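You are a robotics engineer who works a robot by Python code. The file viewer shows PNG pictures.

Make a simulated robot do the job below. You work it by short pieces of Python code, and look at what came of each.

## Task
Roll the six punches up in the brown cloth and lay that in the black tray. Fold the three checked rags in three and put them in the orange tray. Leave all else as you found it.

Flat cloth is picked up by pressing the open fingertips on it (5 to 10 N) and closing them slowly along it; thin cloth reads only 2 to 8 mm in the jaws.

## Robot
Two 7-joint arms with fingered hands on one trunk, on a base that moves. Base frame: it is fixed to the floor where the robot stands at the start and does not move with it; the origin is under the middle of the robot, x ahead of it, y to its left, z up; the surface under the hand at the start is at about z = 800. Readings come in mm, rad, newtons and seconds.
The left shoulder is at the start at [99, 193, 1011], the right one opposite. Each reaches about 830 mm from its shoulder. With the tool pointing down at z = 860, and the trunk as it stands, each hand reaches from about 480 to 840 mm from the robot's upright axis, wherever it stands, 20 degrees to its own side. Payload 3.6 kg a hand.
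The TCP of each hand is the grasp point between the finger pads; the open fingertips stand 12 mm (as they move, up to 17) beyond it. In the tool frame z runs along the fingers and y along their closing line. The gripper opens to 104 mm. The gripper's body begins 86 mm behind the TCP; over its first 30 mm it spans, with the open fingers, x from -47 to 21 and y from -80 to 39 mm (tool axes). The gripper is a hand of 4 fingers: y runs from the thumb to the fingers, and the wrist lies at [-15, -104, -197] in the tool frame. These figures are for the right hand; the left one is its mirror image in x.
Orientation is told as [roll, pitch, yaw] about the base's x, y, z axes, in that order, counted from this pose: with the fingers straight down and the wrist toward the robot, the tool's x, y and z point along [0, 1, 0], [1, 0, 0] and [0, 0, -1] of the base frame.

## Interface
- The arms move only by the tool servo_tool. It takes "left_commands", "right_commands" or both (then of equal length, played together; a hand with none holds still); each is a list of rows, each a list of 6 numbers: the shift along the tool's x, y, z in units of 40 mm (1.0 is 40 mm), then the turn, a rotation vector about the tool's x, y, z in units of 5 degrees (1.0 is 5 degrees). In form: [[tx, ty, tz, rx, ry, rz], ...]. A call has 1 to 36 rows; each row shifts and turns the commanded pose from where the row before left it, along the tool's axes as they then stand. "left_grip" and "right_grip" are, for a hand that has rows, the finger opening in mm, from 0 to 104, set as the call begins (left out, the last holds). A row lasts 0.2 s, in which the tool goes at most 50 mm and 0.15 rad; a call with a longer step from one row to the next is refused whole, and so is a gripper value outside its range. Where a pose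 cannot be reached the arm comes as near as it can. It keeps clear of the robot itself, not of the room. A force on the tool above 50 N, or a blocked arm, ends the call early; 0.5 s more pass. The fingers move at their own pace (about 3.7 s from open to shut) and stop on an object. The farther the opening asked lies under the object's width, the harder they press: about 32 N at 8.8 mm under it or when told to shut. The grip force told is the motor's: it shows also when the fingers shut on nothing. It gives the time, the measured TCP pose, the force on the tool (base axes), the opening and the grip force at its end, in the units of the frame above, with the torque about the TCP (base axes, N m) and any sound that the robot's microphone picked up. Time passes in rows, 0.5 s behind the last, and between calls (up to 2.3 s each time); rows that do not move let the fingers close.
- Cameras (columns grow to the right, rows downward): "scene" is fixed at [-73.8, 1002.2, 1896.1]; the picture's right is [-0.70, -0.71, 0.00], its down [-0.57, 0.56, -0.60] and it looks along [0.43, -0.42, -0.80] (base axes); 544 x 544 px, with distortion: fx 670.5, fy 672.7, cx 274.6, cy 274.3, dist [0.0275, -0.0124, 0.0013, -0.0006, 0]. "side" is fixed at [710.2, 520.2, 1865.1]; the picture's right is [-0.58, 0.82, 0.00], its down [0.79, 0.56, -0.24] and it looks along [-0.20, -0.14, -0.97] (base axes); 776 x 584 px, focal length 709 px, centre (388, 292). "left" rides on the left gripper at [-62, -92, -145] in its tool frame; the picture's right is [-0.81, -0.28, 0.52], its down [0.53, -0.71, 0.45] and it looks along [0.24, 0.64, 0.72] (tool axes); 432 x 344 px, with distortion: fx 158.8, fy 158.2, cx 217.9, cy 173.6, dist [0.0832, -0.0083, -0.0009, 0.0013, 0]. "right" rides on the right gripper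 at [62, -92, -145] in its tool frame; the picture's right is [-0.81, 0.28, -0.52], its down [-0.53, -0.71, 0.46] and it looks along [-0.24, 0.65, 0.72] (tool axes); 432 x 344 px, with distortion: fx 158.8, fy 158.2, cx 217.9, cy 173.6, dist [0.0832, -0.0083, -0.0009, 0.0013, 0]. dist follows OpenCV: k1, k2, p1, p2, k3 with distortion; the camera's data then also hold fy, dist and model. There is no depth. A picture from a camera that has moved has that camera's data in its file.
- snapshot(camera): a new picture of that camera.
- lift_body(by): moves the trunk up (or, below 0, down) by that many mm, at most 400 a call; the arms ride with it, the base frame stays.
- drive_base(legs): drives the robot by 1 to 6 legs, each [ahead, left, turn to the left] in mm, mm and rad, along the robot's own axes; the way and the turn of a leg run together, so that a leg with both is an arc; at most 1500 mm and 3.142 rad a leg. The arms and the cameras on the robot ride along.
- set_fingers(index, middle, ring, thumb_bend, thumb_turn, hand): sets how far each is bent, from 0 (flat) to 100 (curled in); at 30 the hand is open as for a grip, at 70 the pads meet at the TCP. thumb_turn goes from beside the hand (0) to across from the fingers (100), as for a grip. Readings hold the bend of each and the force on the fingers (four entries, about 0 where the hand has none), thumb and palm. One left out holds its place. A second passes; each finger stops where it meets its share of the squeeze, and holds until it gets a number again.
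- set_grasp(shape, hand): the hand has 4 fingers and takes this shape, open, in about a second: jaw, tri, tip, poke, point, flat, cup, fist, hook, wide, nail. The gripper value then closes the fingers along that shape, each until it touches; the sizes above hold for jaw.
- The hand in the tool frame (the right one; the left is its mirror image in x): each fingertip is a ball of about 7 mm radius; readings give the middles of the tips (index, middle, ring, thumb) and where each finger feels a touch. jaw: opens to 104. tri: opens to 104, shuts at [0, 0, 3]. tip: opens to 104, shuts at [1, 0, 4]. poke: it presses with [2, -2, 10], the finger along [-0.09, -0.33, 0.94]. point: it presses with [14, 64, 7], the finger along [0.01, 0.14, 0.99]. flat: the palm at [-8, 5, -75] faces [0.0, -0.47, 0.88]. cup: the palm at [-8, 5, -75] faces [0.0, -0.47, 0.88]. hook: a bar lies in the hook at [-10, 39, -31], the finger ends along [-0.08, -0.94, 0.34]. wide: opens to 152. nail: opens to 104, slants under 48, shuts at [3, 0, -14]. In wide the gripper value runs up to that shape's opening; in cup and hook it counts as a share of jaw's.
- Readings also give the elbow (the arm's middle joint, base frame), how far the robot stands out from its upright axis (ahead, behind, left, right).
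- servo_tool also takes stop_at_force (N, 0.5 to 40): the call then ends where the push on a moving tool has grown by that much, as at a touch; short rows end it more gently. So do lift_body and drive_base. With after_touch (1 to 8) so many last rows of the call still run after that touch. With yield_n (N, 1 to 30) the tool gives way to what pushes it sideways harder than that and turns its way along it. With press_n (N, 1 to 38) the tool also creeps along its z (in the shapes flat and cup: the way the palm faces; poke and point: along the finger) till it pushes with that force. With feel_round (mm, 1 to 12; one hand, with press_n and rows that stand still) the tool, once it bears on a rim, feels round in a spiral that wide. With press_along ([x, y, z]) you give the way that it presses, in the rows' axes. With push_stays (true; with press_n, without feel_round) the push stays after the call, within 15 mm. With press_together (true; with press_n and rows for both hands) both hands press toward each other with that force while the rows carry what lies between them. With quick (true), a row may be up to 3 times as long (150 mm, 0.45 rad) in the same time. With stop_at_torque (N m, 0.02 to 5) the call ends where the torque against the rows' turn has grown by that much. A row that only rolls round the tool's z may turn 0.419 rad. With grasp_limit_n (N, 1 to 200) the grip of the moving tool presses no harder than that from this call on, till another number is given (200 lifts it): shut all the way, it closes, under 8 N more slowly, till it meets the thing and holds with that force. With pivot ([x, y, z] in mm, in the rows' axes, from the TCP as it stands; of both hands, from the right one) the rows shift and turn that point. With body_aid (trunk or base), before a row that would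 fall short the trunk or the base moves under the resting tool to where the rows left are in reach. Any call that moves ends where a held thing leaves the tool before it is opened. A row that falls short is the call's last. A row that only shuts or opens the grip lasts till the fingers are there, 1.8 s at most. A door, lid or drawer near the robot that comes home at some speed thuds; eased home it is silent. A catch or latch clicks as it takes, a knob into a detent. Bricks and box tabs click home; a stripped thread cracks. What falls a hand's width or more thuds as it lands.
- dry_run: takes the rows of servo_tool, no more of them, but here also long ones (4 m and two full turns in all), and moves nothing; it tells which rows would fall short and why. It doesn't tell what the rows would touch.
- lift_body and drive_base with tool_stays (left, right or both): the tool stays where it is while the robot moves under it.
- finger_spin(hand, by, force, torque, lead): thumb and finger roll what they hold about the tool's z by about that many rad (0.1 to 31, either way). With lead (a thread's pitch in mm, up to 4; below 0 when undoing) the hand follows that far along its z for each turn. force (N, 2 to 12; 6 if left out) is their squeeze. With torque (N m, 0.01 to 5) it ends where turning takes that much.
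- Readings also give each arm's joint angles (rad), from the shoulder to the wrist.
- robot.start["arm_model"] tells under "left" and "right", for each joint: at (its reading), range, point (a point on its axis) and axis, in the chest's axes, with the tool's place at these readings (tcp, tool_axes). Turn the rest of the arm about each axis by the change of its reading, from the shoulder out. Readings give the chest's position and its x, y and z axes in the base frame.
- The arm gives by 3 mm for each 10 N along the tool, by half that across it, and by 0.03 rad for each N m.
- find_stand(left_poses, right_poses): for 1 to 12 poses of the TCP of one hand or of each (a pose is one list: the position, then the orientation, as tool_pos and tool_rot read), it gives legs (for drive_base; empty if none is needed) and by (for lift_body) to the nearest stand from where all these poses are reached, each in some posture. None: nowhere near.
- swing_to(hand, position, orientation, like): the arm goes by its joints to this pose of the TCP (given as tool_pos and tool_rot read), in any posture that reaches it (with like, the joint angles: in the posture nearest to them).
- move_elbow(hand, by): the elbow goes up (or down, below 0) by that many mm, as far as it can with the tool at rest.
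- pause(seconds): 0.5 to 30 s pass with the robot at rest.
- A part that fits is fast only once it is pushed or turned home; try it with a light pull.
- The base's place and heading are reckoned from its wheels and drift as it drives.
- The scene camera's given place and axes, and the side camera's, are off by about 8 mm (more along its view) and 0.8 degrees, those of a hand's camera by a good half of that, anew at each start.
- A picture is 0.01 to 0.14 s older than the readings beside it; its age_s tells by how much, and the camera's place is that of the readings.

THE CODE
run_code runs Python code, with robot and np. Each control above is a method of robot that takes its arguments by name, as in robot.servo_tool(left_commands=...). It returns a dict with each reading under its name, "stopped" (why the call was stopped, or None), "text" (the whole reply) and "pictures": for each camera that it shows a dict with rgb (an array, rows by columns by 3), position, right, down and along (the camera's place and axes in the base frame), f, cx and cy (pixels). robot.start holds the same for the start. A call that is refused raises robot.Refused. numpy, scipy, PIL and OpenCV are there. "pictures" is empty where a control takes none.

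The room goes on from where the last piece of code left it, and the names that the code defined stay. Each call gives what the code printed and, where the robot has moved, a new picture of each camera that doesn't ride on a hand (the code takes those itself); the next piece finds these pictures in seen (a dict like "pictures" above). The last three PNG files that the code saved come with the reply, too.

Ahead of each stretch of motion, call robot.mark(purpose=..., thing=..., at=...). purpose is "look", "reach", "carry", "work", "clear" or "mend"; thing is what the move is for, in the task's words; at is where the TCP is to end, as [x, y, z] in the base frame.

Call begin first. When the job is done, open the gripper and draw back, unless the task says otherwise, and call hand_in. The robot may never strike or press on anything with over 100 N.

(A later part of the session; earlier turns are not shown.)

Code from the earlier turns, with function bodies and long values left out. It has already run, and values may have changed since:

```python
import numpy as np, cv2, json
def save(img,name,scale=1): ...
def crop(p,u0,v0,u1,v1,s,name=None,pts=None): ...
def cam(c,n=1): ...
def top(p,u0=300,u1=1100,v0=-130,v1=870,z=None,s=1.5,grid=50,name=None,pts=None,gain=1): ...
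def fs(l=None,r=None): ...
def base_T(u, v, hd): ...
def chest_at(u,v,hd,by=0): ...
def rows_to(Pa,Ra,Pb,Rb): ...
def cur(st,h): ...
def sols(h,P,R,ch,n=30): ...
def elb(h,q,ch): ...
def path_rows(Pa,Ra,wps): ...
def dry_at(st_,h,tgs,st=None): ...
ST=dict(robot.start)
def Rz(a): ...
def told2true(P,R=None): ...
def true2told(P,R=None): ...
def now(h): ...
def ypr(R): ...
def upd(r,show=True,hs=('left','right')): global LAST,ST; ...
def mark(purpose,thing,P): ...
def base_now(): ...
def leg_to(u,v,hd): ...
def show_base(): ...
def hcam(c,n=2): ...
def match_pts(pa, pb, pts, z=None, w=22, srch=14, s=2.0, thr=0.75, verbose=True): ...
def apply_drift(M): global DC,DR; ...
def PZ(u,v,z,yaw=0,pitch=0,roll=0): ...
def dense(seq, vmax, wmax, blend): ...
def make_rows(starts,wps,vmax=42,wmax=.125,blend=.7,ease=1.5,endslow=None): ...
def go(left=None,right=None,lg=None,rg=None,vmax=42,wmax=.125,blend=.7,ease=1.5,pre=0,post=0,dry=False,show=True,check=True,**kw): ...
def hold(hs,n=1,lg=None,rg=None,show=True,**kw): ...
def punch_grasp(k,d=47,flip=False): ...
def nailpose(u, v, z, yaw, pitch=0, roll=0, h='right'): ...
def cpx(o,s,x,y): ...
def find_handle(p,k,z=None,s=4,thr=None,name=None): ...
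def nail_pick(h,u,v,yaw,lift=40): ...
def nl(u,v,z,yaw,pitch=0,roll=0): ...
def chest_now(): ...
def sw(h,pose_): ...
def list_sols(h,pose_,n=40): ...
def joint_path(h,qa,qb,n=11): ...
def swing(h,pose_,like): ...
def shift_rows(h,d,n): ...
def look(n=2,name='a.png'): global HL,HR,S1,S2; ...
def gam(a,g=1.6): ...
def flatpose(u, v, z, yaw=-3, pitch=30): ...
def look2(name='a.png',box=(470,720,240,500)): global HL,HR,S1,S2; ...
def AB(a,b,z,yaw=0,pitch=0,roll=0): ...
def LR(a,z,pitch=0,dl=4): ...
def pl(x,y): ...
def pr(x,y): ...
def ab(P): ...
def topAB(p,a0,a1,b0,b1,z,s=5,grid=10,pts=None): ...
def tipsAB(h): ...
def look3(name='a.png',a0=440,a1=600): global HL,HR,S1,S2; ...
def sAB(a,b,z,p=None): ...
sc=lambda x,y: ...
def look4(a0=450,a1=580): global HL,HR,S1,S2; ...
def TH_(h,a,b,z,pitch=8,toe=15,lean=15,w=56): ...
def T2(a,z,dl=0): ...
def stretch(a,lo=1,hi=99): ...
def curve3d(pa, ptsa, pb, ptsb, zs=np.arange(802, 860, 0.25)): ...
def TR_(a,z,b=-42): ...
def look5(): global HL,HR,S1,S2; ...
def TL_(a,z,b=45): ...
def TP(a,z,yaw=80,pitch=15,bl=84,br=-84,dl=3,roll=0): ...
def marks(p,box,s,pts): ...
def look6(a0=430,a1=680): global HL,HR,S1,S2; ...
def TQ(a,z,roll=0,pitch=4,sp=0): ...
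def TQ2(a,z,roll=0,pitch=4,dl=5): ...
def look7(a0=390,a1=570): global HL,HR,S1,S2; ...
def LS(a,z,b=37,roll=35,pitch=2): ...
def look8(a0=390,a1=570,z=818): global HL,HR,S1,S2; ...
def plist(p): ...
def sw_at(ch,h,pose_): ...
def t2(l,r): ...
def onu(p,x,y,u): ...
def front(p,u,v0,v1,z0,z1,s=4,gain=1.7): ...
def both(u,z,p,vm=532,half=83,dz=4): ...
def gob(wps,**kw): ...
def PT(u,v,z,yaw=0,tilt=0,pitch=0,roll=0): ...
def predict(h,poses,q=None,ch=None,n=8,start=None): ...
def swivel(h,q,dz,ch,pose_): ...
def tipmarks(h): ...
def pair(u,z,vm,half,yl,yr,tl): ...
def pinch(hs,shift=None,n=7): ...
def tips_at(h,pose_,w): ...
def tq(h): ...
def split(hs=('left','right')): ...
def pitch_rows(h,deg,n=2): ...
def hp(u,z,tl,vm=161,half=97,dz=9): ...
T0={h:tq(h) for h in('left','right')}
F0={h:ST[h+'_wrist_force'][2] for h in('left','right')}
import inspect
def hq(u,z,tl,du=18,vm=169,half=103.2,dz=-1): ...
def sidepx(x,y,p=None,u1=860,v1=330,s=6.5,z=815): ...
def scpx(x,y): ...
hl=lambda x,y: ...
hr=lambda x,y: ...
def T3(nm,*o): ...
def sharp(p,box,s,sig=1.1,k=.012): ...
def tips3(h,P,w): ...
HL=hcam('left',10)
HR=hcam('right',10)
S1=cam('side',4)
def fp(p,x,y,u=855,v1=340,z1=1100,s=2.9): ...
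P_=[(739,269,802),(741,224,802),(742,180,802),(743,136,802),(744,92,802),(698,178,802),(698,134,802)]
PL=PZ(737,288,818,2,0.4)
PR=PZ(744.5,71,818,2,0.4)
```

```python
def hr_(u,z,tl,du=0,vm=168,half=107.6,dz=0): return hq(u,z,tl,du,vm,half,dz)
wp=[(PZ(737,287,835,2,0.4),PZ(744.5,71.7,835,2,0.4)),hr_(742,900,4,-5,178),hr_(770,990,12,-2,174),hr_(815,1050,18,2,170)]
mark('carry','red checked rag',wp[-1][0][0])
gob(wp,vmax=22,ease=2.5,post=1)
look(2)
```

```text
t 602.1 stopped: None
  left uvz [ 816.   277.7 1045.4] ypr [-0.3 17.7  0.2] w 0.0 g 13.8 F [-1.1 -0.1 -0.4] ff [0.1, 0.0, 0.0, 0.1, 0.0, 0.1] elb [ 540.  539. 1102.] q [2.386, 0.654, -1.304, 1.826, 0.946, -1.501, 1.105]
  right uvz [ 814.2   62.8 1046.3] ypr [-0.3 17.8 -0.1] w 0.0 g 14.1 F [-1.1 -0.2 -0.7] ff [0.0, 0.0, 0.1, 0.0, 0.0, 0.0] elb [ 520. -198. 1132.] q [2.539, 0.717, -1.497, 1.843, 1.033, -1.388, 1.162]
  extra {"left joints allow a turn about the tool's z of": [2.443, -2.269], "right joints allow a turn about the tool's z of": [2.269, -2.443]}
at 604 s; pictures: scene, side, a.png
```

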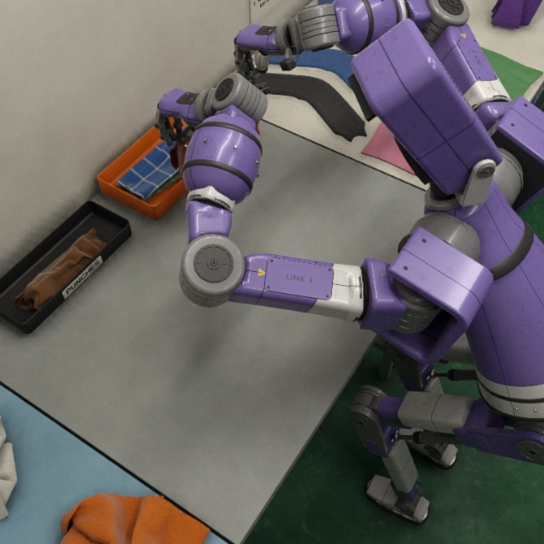

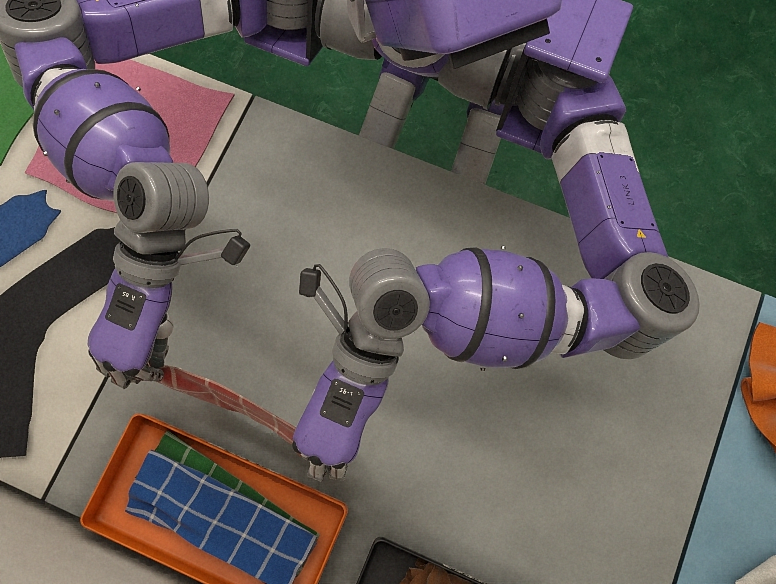

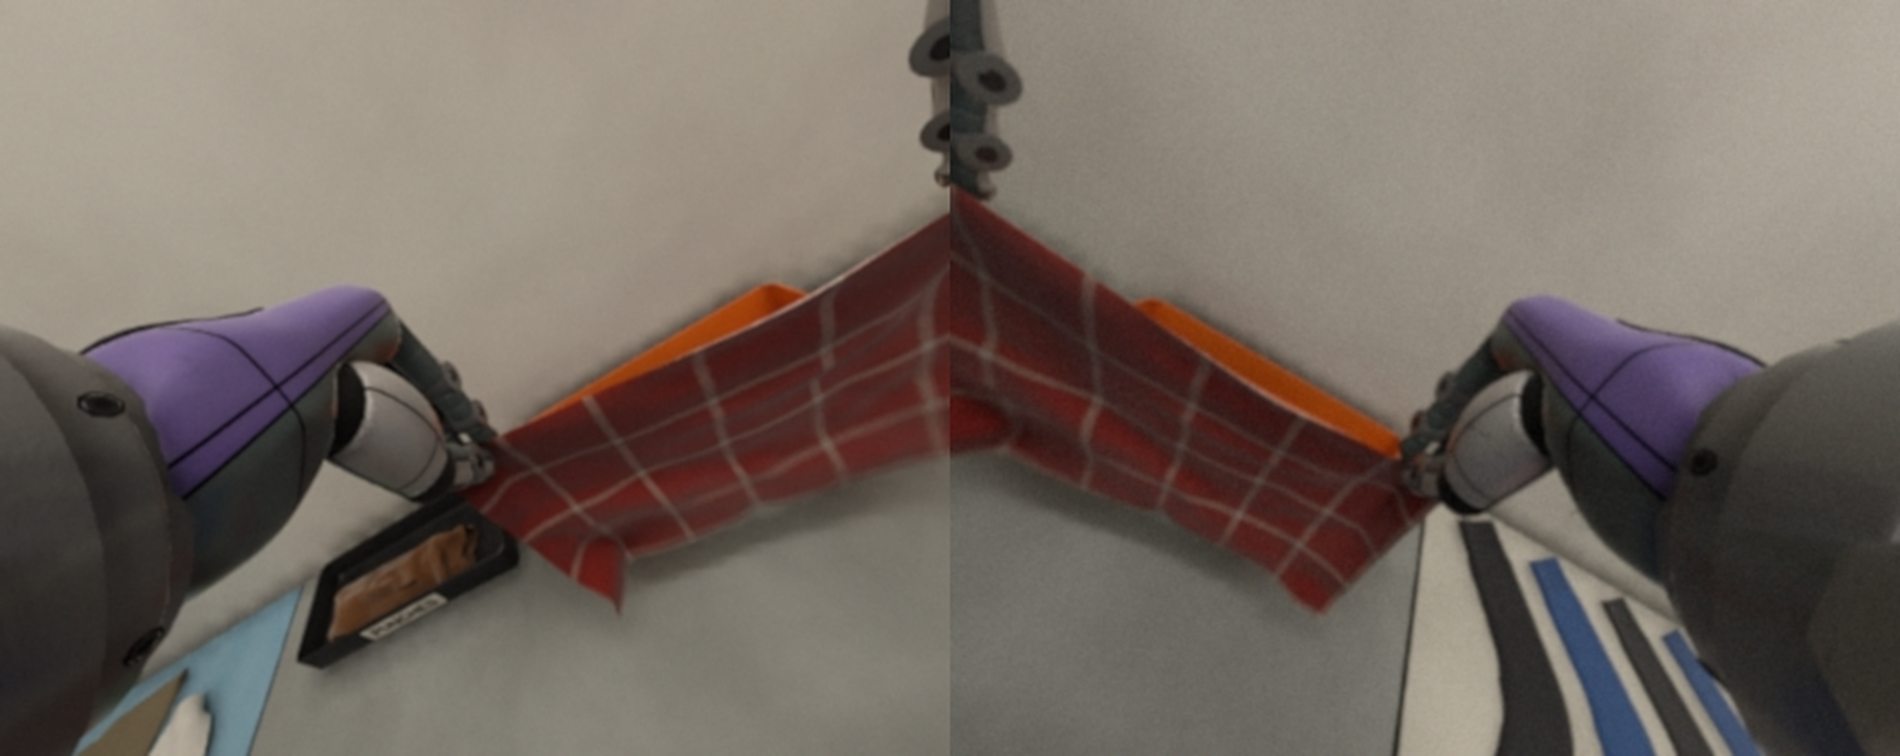

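```python
HL=hcam('left',6);HR=hcam('right',6);S1=cam('side',4);S2=cam('scene',4)
save(np.hstack([front(HL,812,10,320,830,1070,s=3,gain=1.8),front(HR,812,10,320,830,1070,s=3,gain=1.8)]),'a.png',1)
save(top(S1,760,1050,-10,350,z=825,s=4.5,grid=20,gain=1.4),'b.png',1)
save(gam(crop(S2,90,100,240,220,10),1.3),'c.png',1)
```

```text
at 604 s; pictures: a.png, b.png, c.png
```

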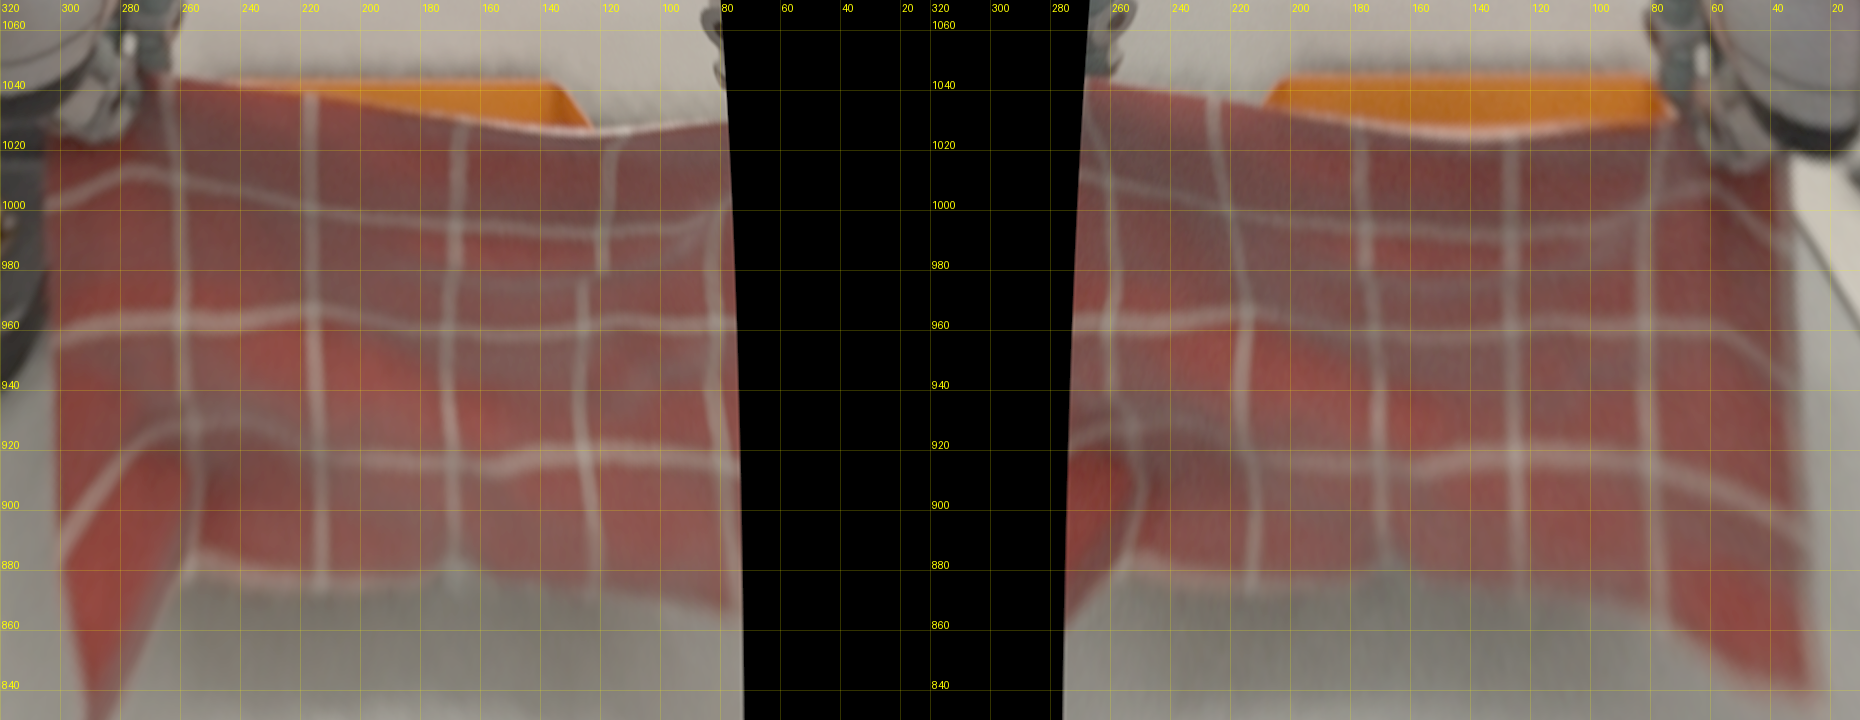

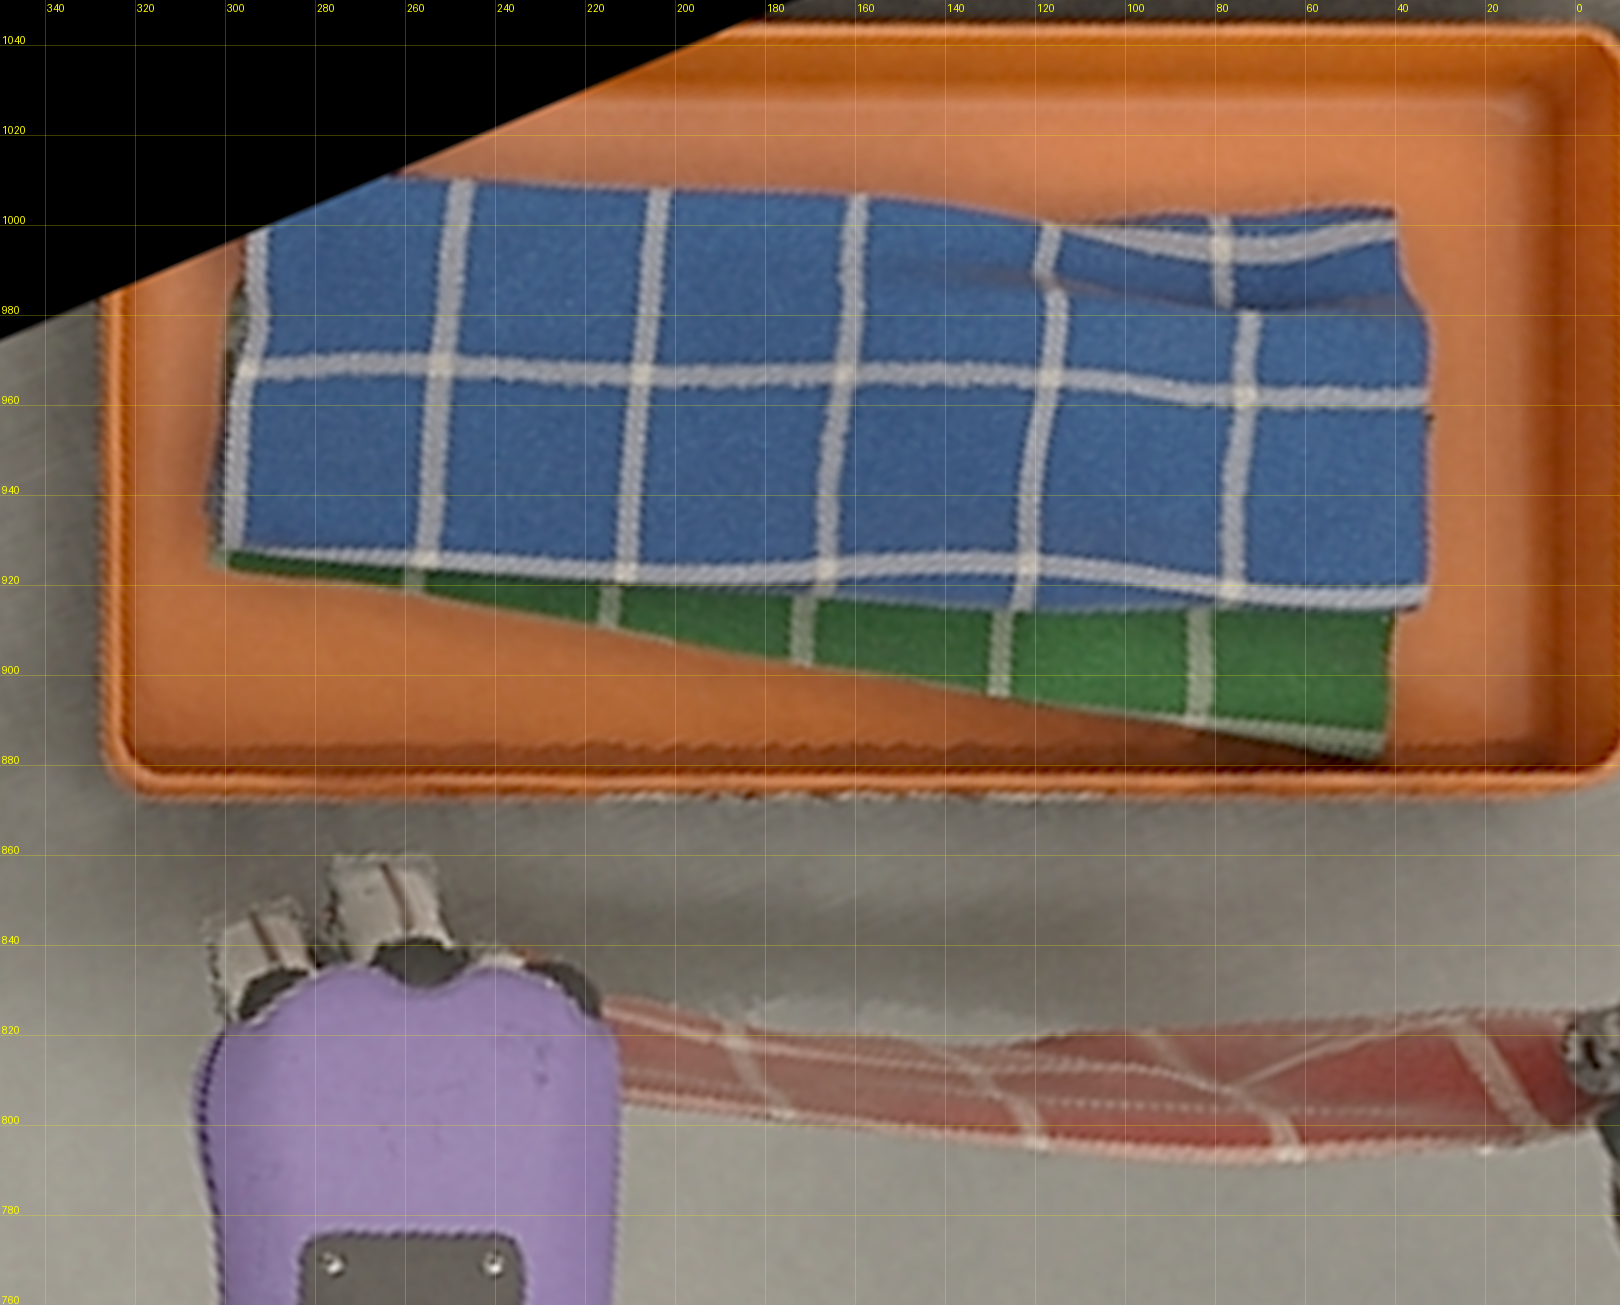

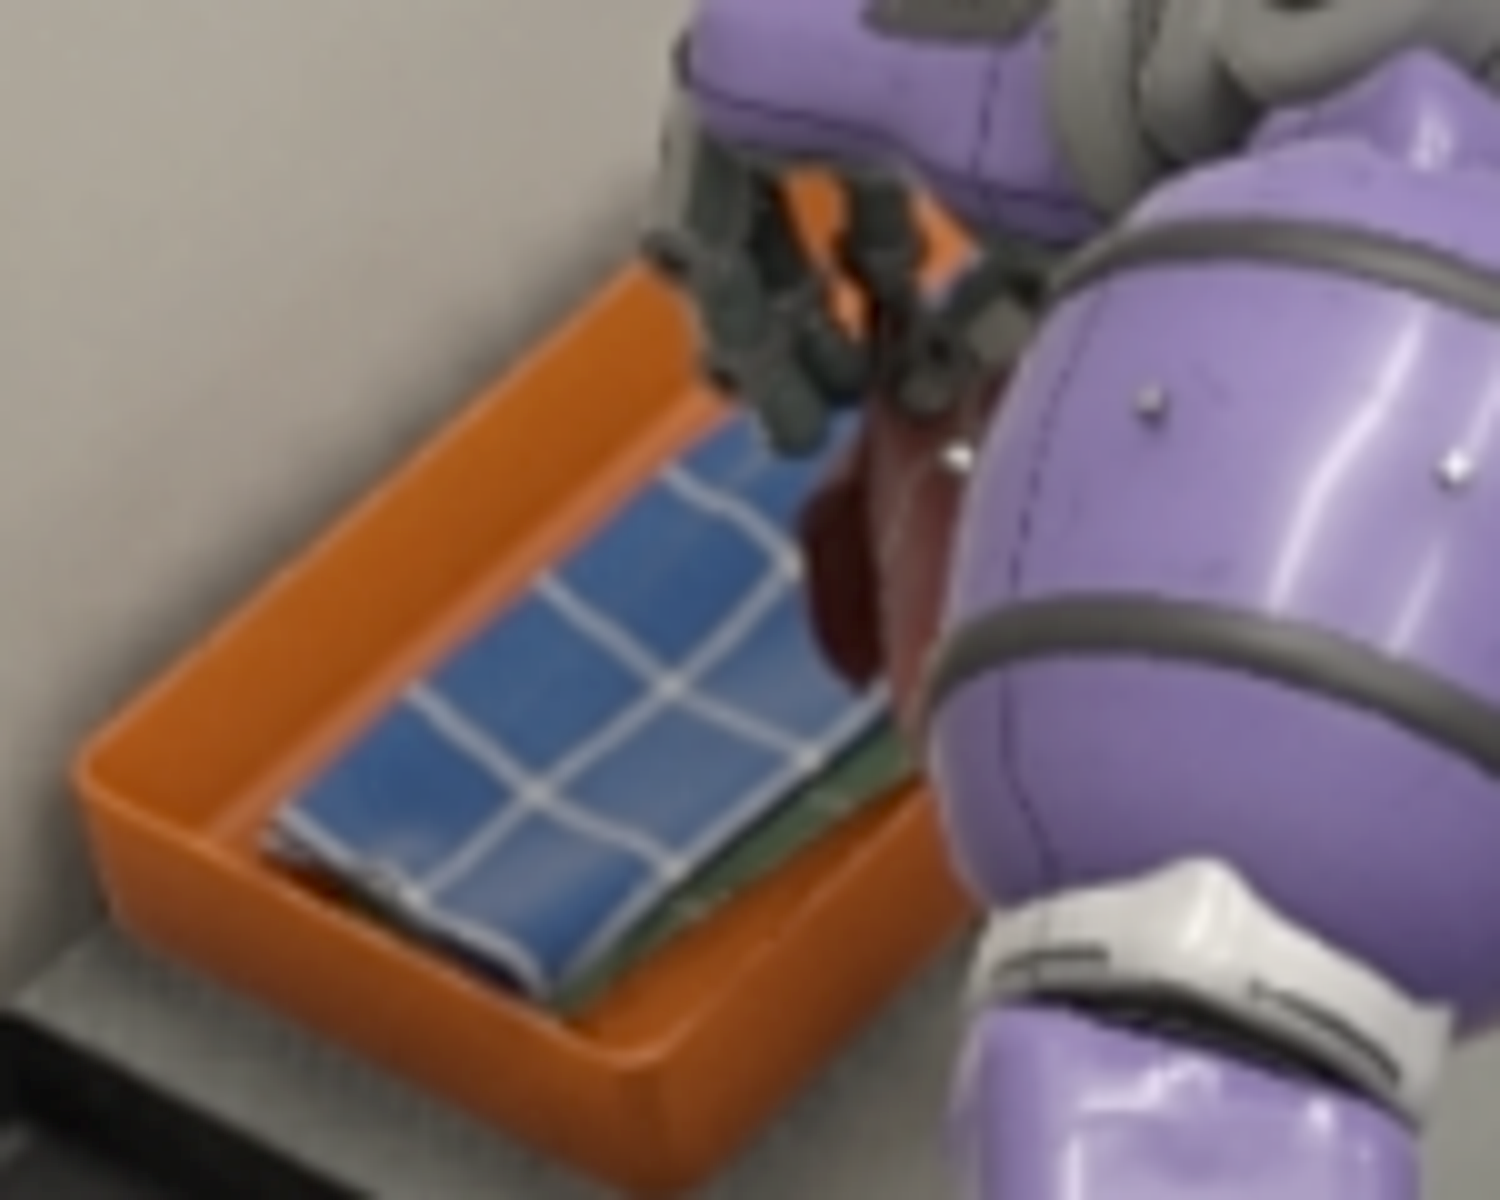

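```python
sp=lambda x,y:sidepx(x,y,S1,1050,350,4.5,825)
sc=lambda x,y:(S2,90+x/10-.5,100+y/10-.5)
for nm,a,b in [('a',(462,180),(412,688)),('b',(660,190),(542,577)),('c',(857,197),(668,468)),('m0',(246,370),(420,895)),('m1',(441,364),(538,795)),('m2',(641,374),(670,683)),('m3',(843,374),(795,565)),('n0',(232,548),(548,980)),('n1',(428,558),(675,867)),('n2',(627,573),(812,757))]:
    T3(nm,sp(*a),sc(*b))
f2=lambda p,x,y:fp(p,x,y,812,320,1070,3)
for nm,a,b in [('b1',(190,578),(195,568)),('b2',(321,585),(321,585)),('b3',(455,580),(455,575)),('b4',(595,592),(592,592)),('x41',(183,318),(180,320)),('x42',(315,312),(317,312)),('x43',(448,332),(443,336)),('x44',(582,325),(582,322)),('x45',(713,323),(717,325)),('x33',(456,222),(433,228)),('x34',(606,232),(582,235))]:
    T3(nm,f2(HL,*a),f2(HR,*b))
```

```text
a [1009.  248.  830.] [0.5 0.5]
b [1006.  204.  831.] [0.3 0.3]
c [1005.  161.  832.] [0.4 0.4]
m0 [967. 295. 828.] [0.8 0.8]
m1 [970. 252. 821.] [0.1 0.1]
m2 [968. 207. 821.] [0.1 0.1]
m3 [967. 162. 822.] [0.2 0.2]
n0 [928. 298. 826.] [0.6 0.6]
n1 [926. 255. 826.] [0.2 0.2]
n2 [923. 211. 825.] [0.1 0.1]
b1 [813. 257. 876.] [0.7 0.7]
b2 [812. 213. 875.] [0. 0.]
b3 [812. 168. 878.] [0.4 0.4]
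b4 [810. 123. 876.] [0. 0.]
x41 [811. 259. 966.] [0.2 0.2]
x42 [813. 215. 964.] [0. 0.]
x43 [809. 171. 963.] [0.4 0.4]
x44 [812. 126. 962.] [0.3 0.3]
x45 [814.  80. 959.] [0.2 0.2]
x33 [ 801.  172. 1009.] [0.5 0.5]
x34 [ 800.  126. 1007.] [0.2 0.2]
at 604 s; pictures: none, as the robot has not moved
```

```python
h3=lambda u,z,tl,du=6: hq(u,z,tl,du,167,107.4,0.5)
wp=[h3(900,1050,20,4),h3(988,1030,24),h3(1006,1009,24),h3(998,991,24),h3(972,973,22),h3(942,945,18),h3(913,911,14)]
print(gob(wp,dry=True))
mark('carry','red checked rag',wp[2][0][0])
gob(wp[:3],vmax=22,ease=2.5,show=False)
mark('work','red checked rag',wp[-1][0][0])
gob(wp[3:],vmax=13,ease=1.5)
look(2)
save(top(S1,840,1060,-30,350,z=826,s=4,grid=20,gain=1.3),'b.png',1)
```

```text
10 rows ok
{}
t 609.9 stopped: None
  left uvz [913.4 274.4 910.6] ypr [-1.  14.1 -0. ] w 0.0 g 14.2 F [-1.  -0.2 -0.4] ff [0.1, 0.0, 0.1, 0.0, 0.0, 0.0] elb [ 568.  501. 1037.] q [2.15, 0.518, -1.4, 1.442, 0.792, -1.171, 0.997]
  right uvz [907.7  60.9 911.6] ypr [-0.8 13.8  0.5] w 0.0 g 14.0 F [-0.8 -0.3 -0.3] ff [0.0, 0.0, 0.0, 0.1, 0.0, 0.1] elb [ 557. -161. 1068.] q [2.281, 0.581, -1.597, 1.484, 0.885, -1.093, 1.1]
  extra {"left joints allow a turn about the tool's z of": [1.396, -1.396], "right joints allow a turn about the tool's z of": [1.571, -1.571]}
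at 610 s; pictures: scene, side, a.png, b.png
```

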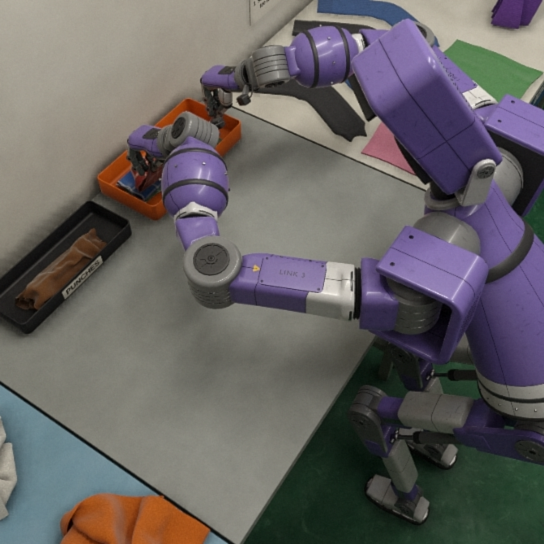

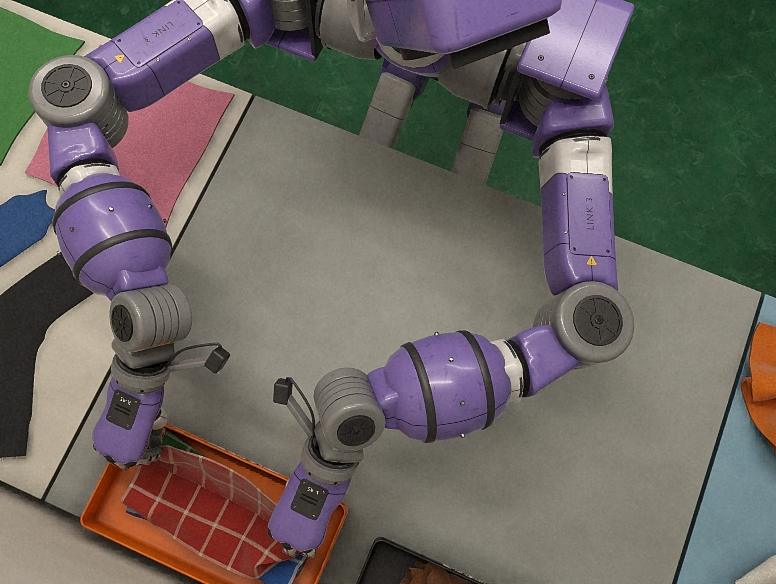

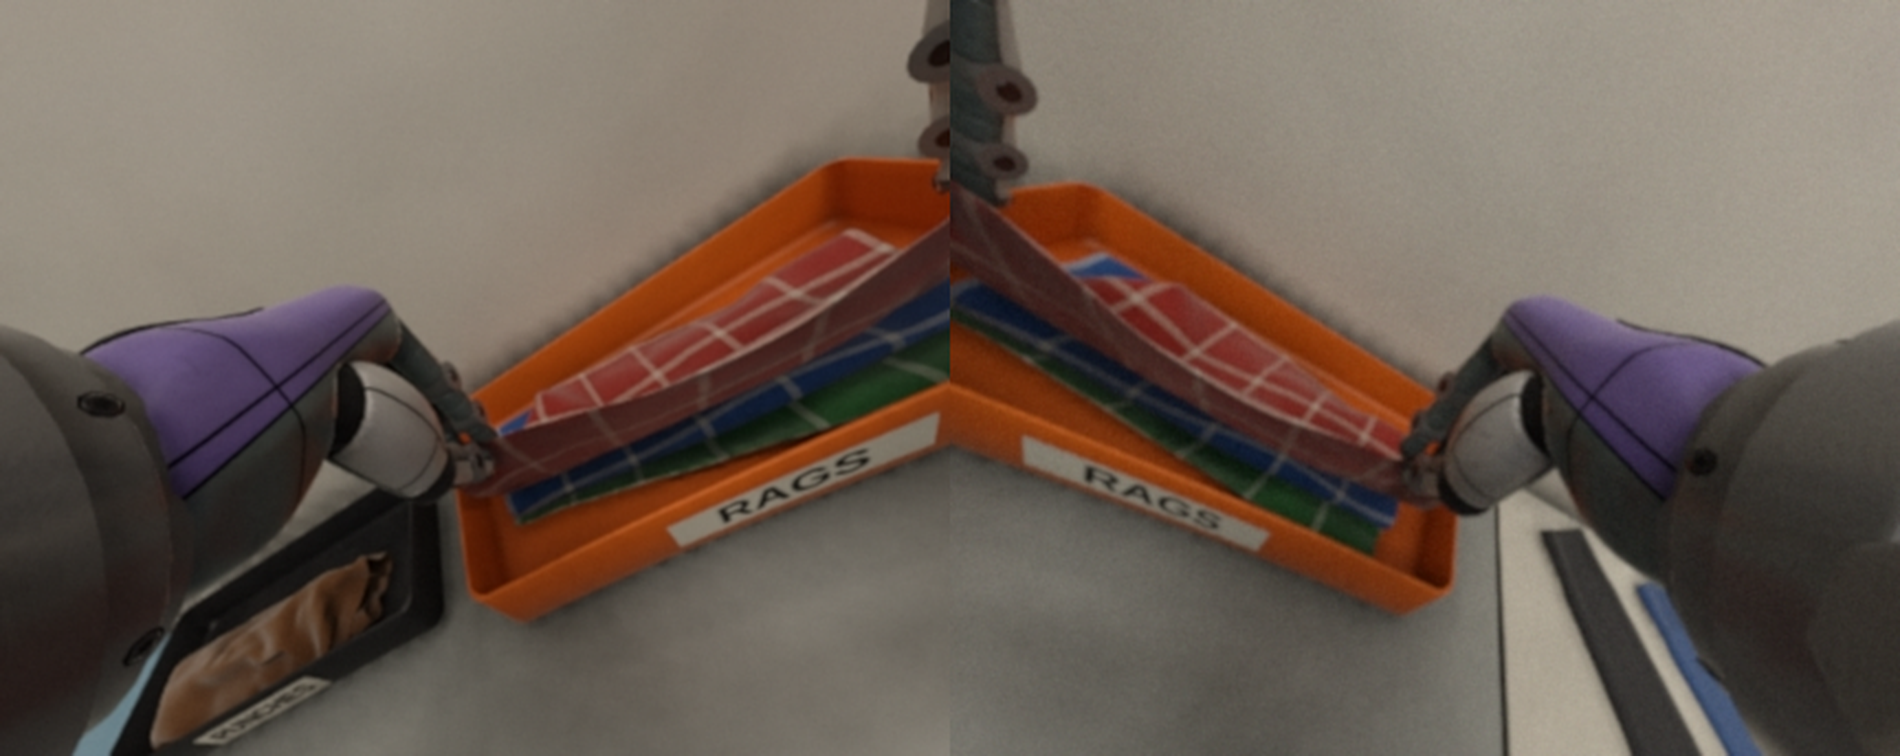

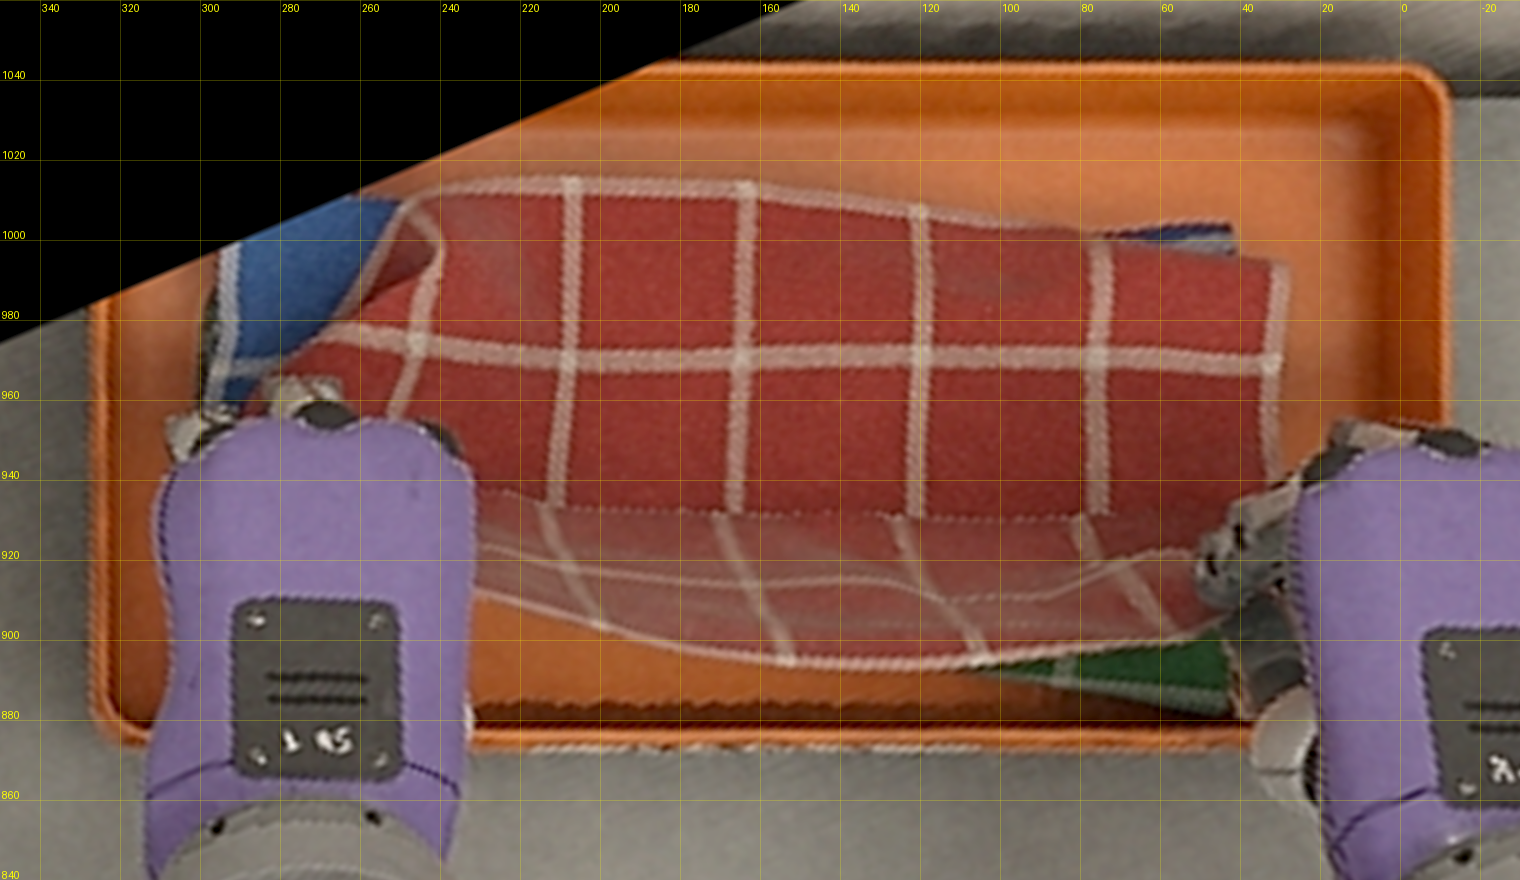

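```python
HL=hcam('left',8);HR=hcam('right',8);S1=cam('side',6);S2=cam('scene',6)
save(np.hstack([sharp(HL,(210,140,310,230),9),sharp(HR,(20,90,120,180),9)]),'a.png',1)
save(top(S1,920,1040,180,330,z=832,s=9,grid=20,gain=1.5),'b.png',1)
save(gam(crop(S2,95,140,185,220,14),1.5),'c.png',1)
```

```text
at 610 s; pictures: a.png, b.png, c.png
```

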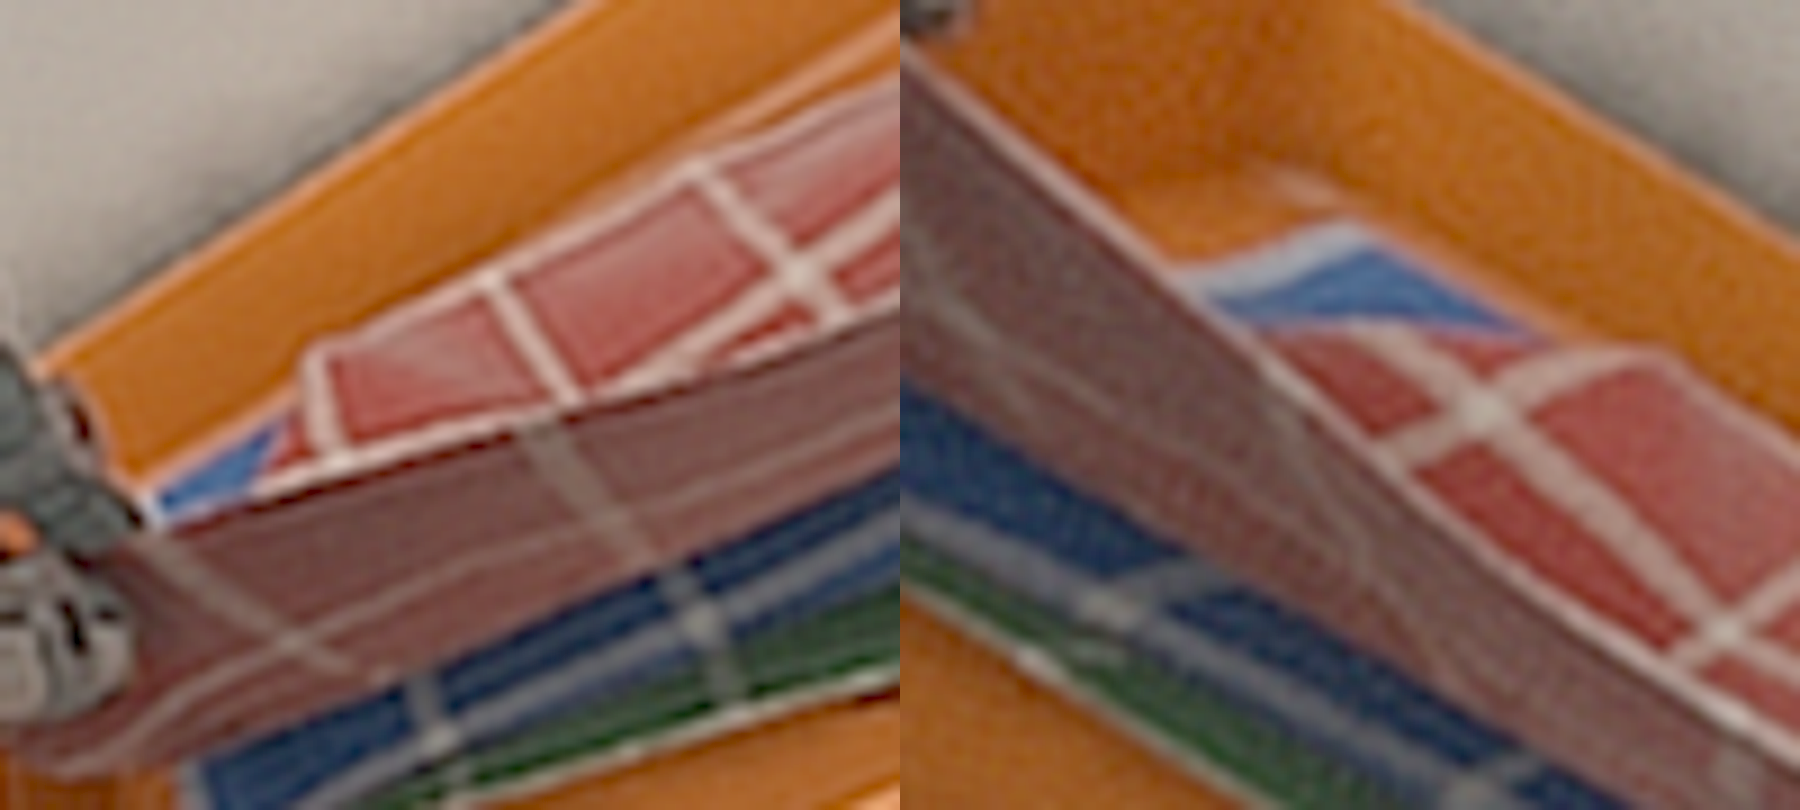

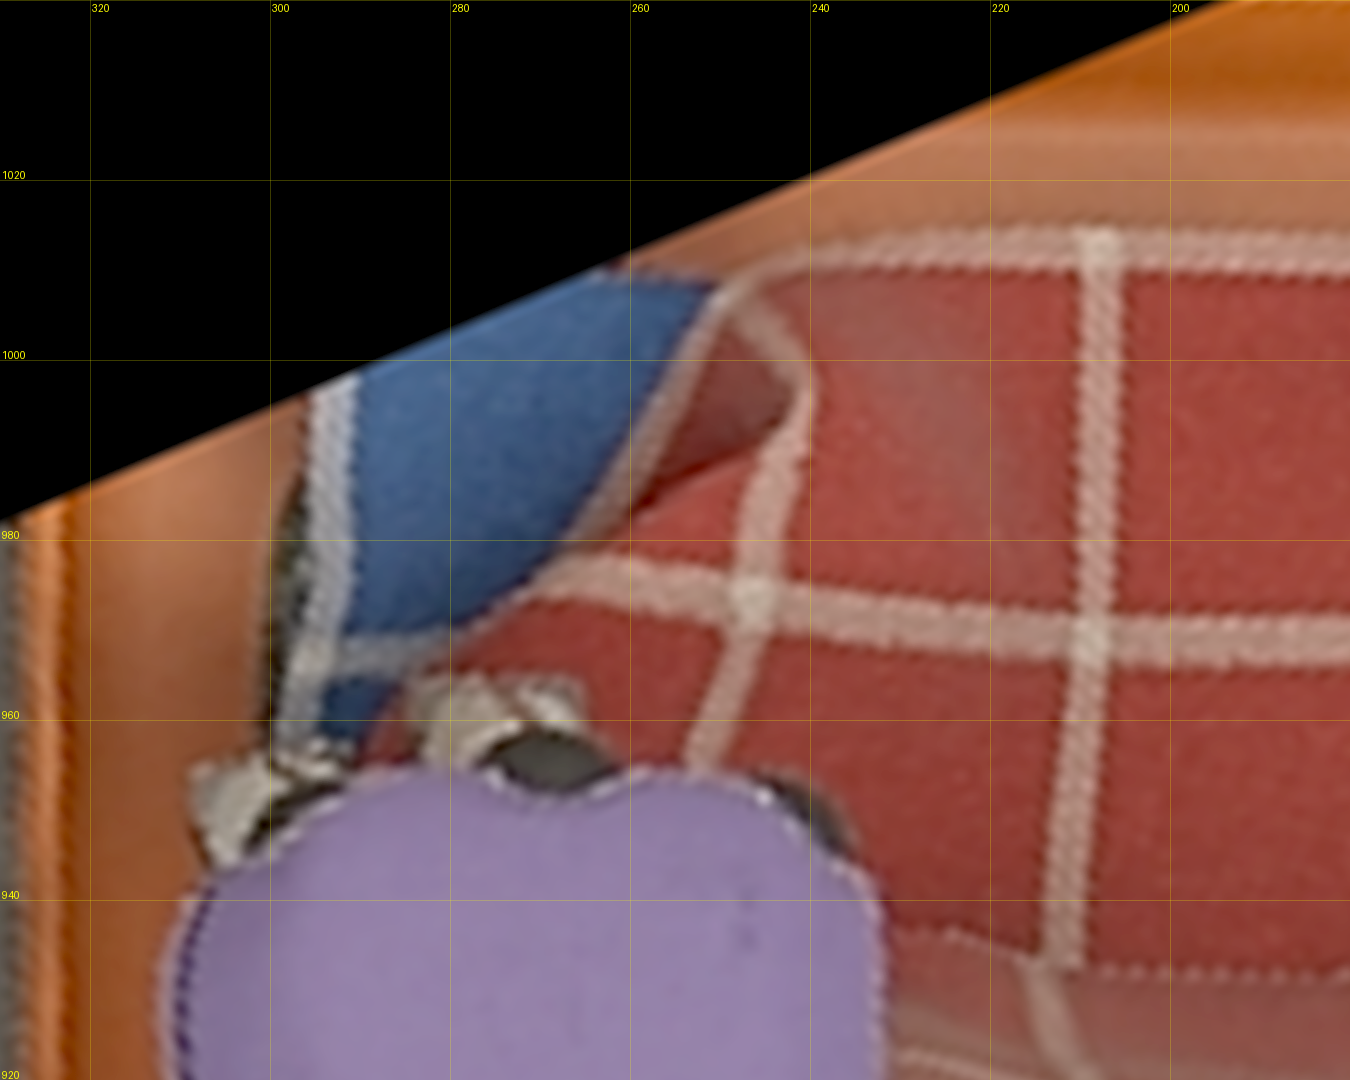

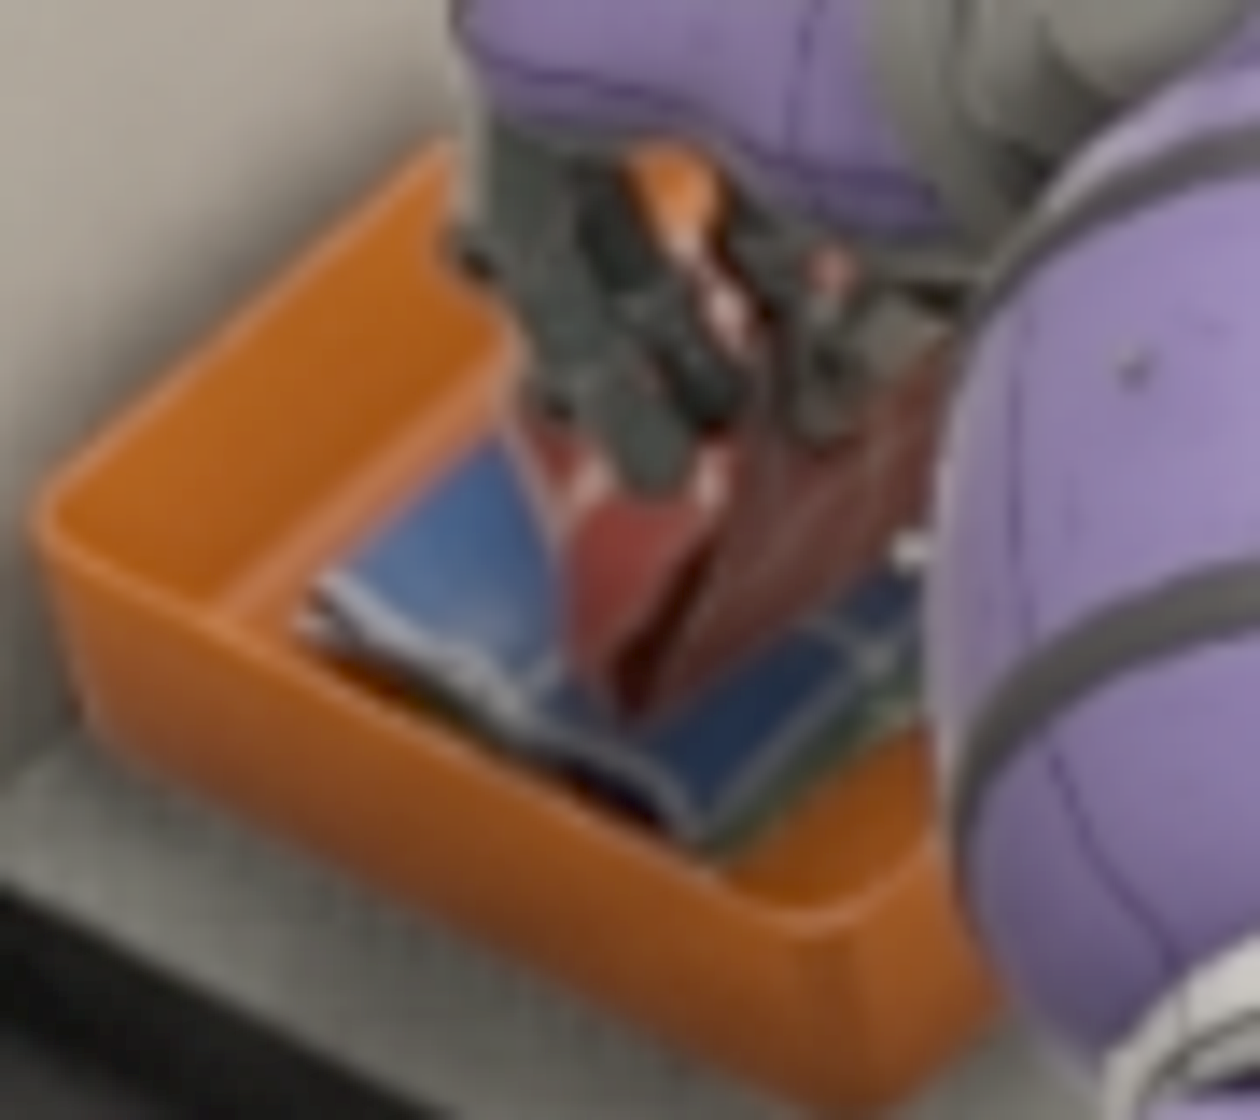

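```python
wp=[h3(885,911,12,-8),h3(856,912,10,-22)]
mark('mend','red checked rag',wp[-1][0][0])
gob(wp,vmax=13,ease=1.5)
look(2)
save(top(S1,820,1060,-30,350,z=828,s=4,grid=20,gain=1.3),'b.png',1)
save(gam(crop(S2,95,140,185,220,12),1.5),'c.png',1)
```

```text
t 611.6 stopped: None
  left uvz [856.2 273.7 911.9] ypr [ 4.1 10.1 -0.5] w 0.0 g 14.4 F [-0.6 -0.3 -0.3] ff [0.0, 0.0, 0.0, 0.1, 0.0, 0.0] elb [ 559.  519. 1042.] q [2.176, 0.583, -1.403, 1.669, 0.822, -1.379, 1.171]
  right uvz [877.5  59.9 912.7] ypr [ 2.6 10.3 -0.7] w 0.0 g 14.0 F [-0.7 -0.1 -0.4] ff [0.0, 0.0, 0.0, 0.0, 0.0, 0.1] elb [ 549. -176. 1075.] q [2.323, 0.634, -1.611, 1.583, 0.976, -1.134, 1.049]
  extra {"left joints allow a turn about the tool's z of": [2.094, -1.745], "right joints allow a turn about the tool's z of": [1.745, -1.745]}
at 612 s; pictures: scene, side, a.png, b.png, c.png
```

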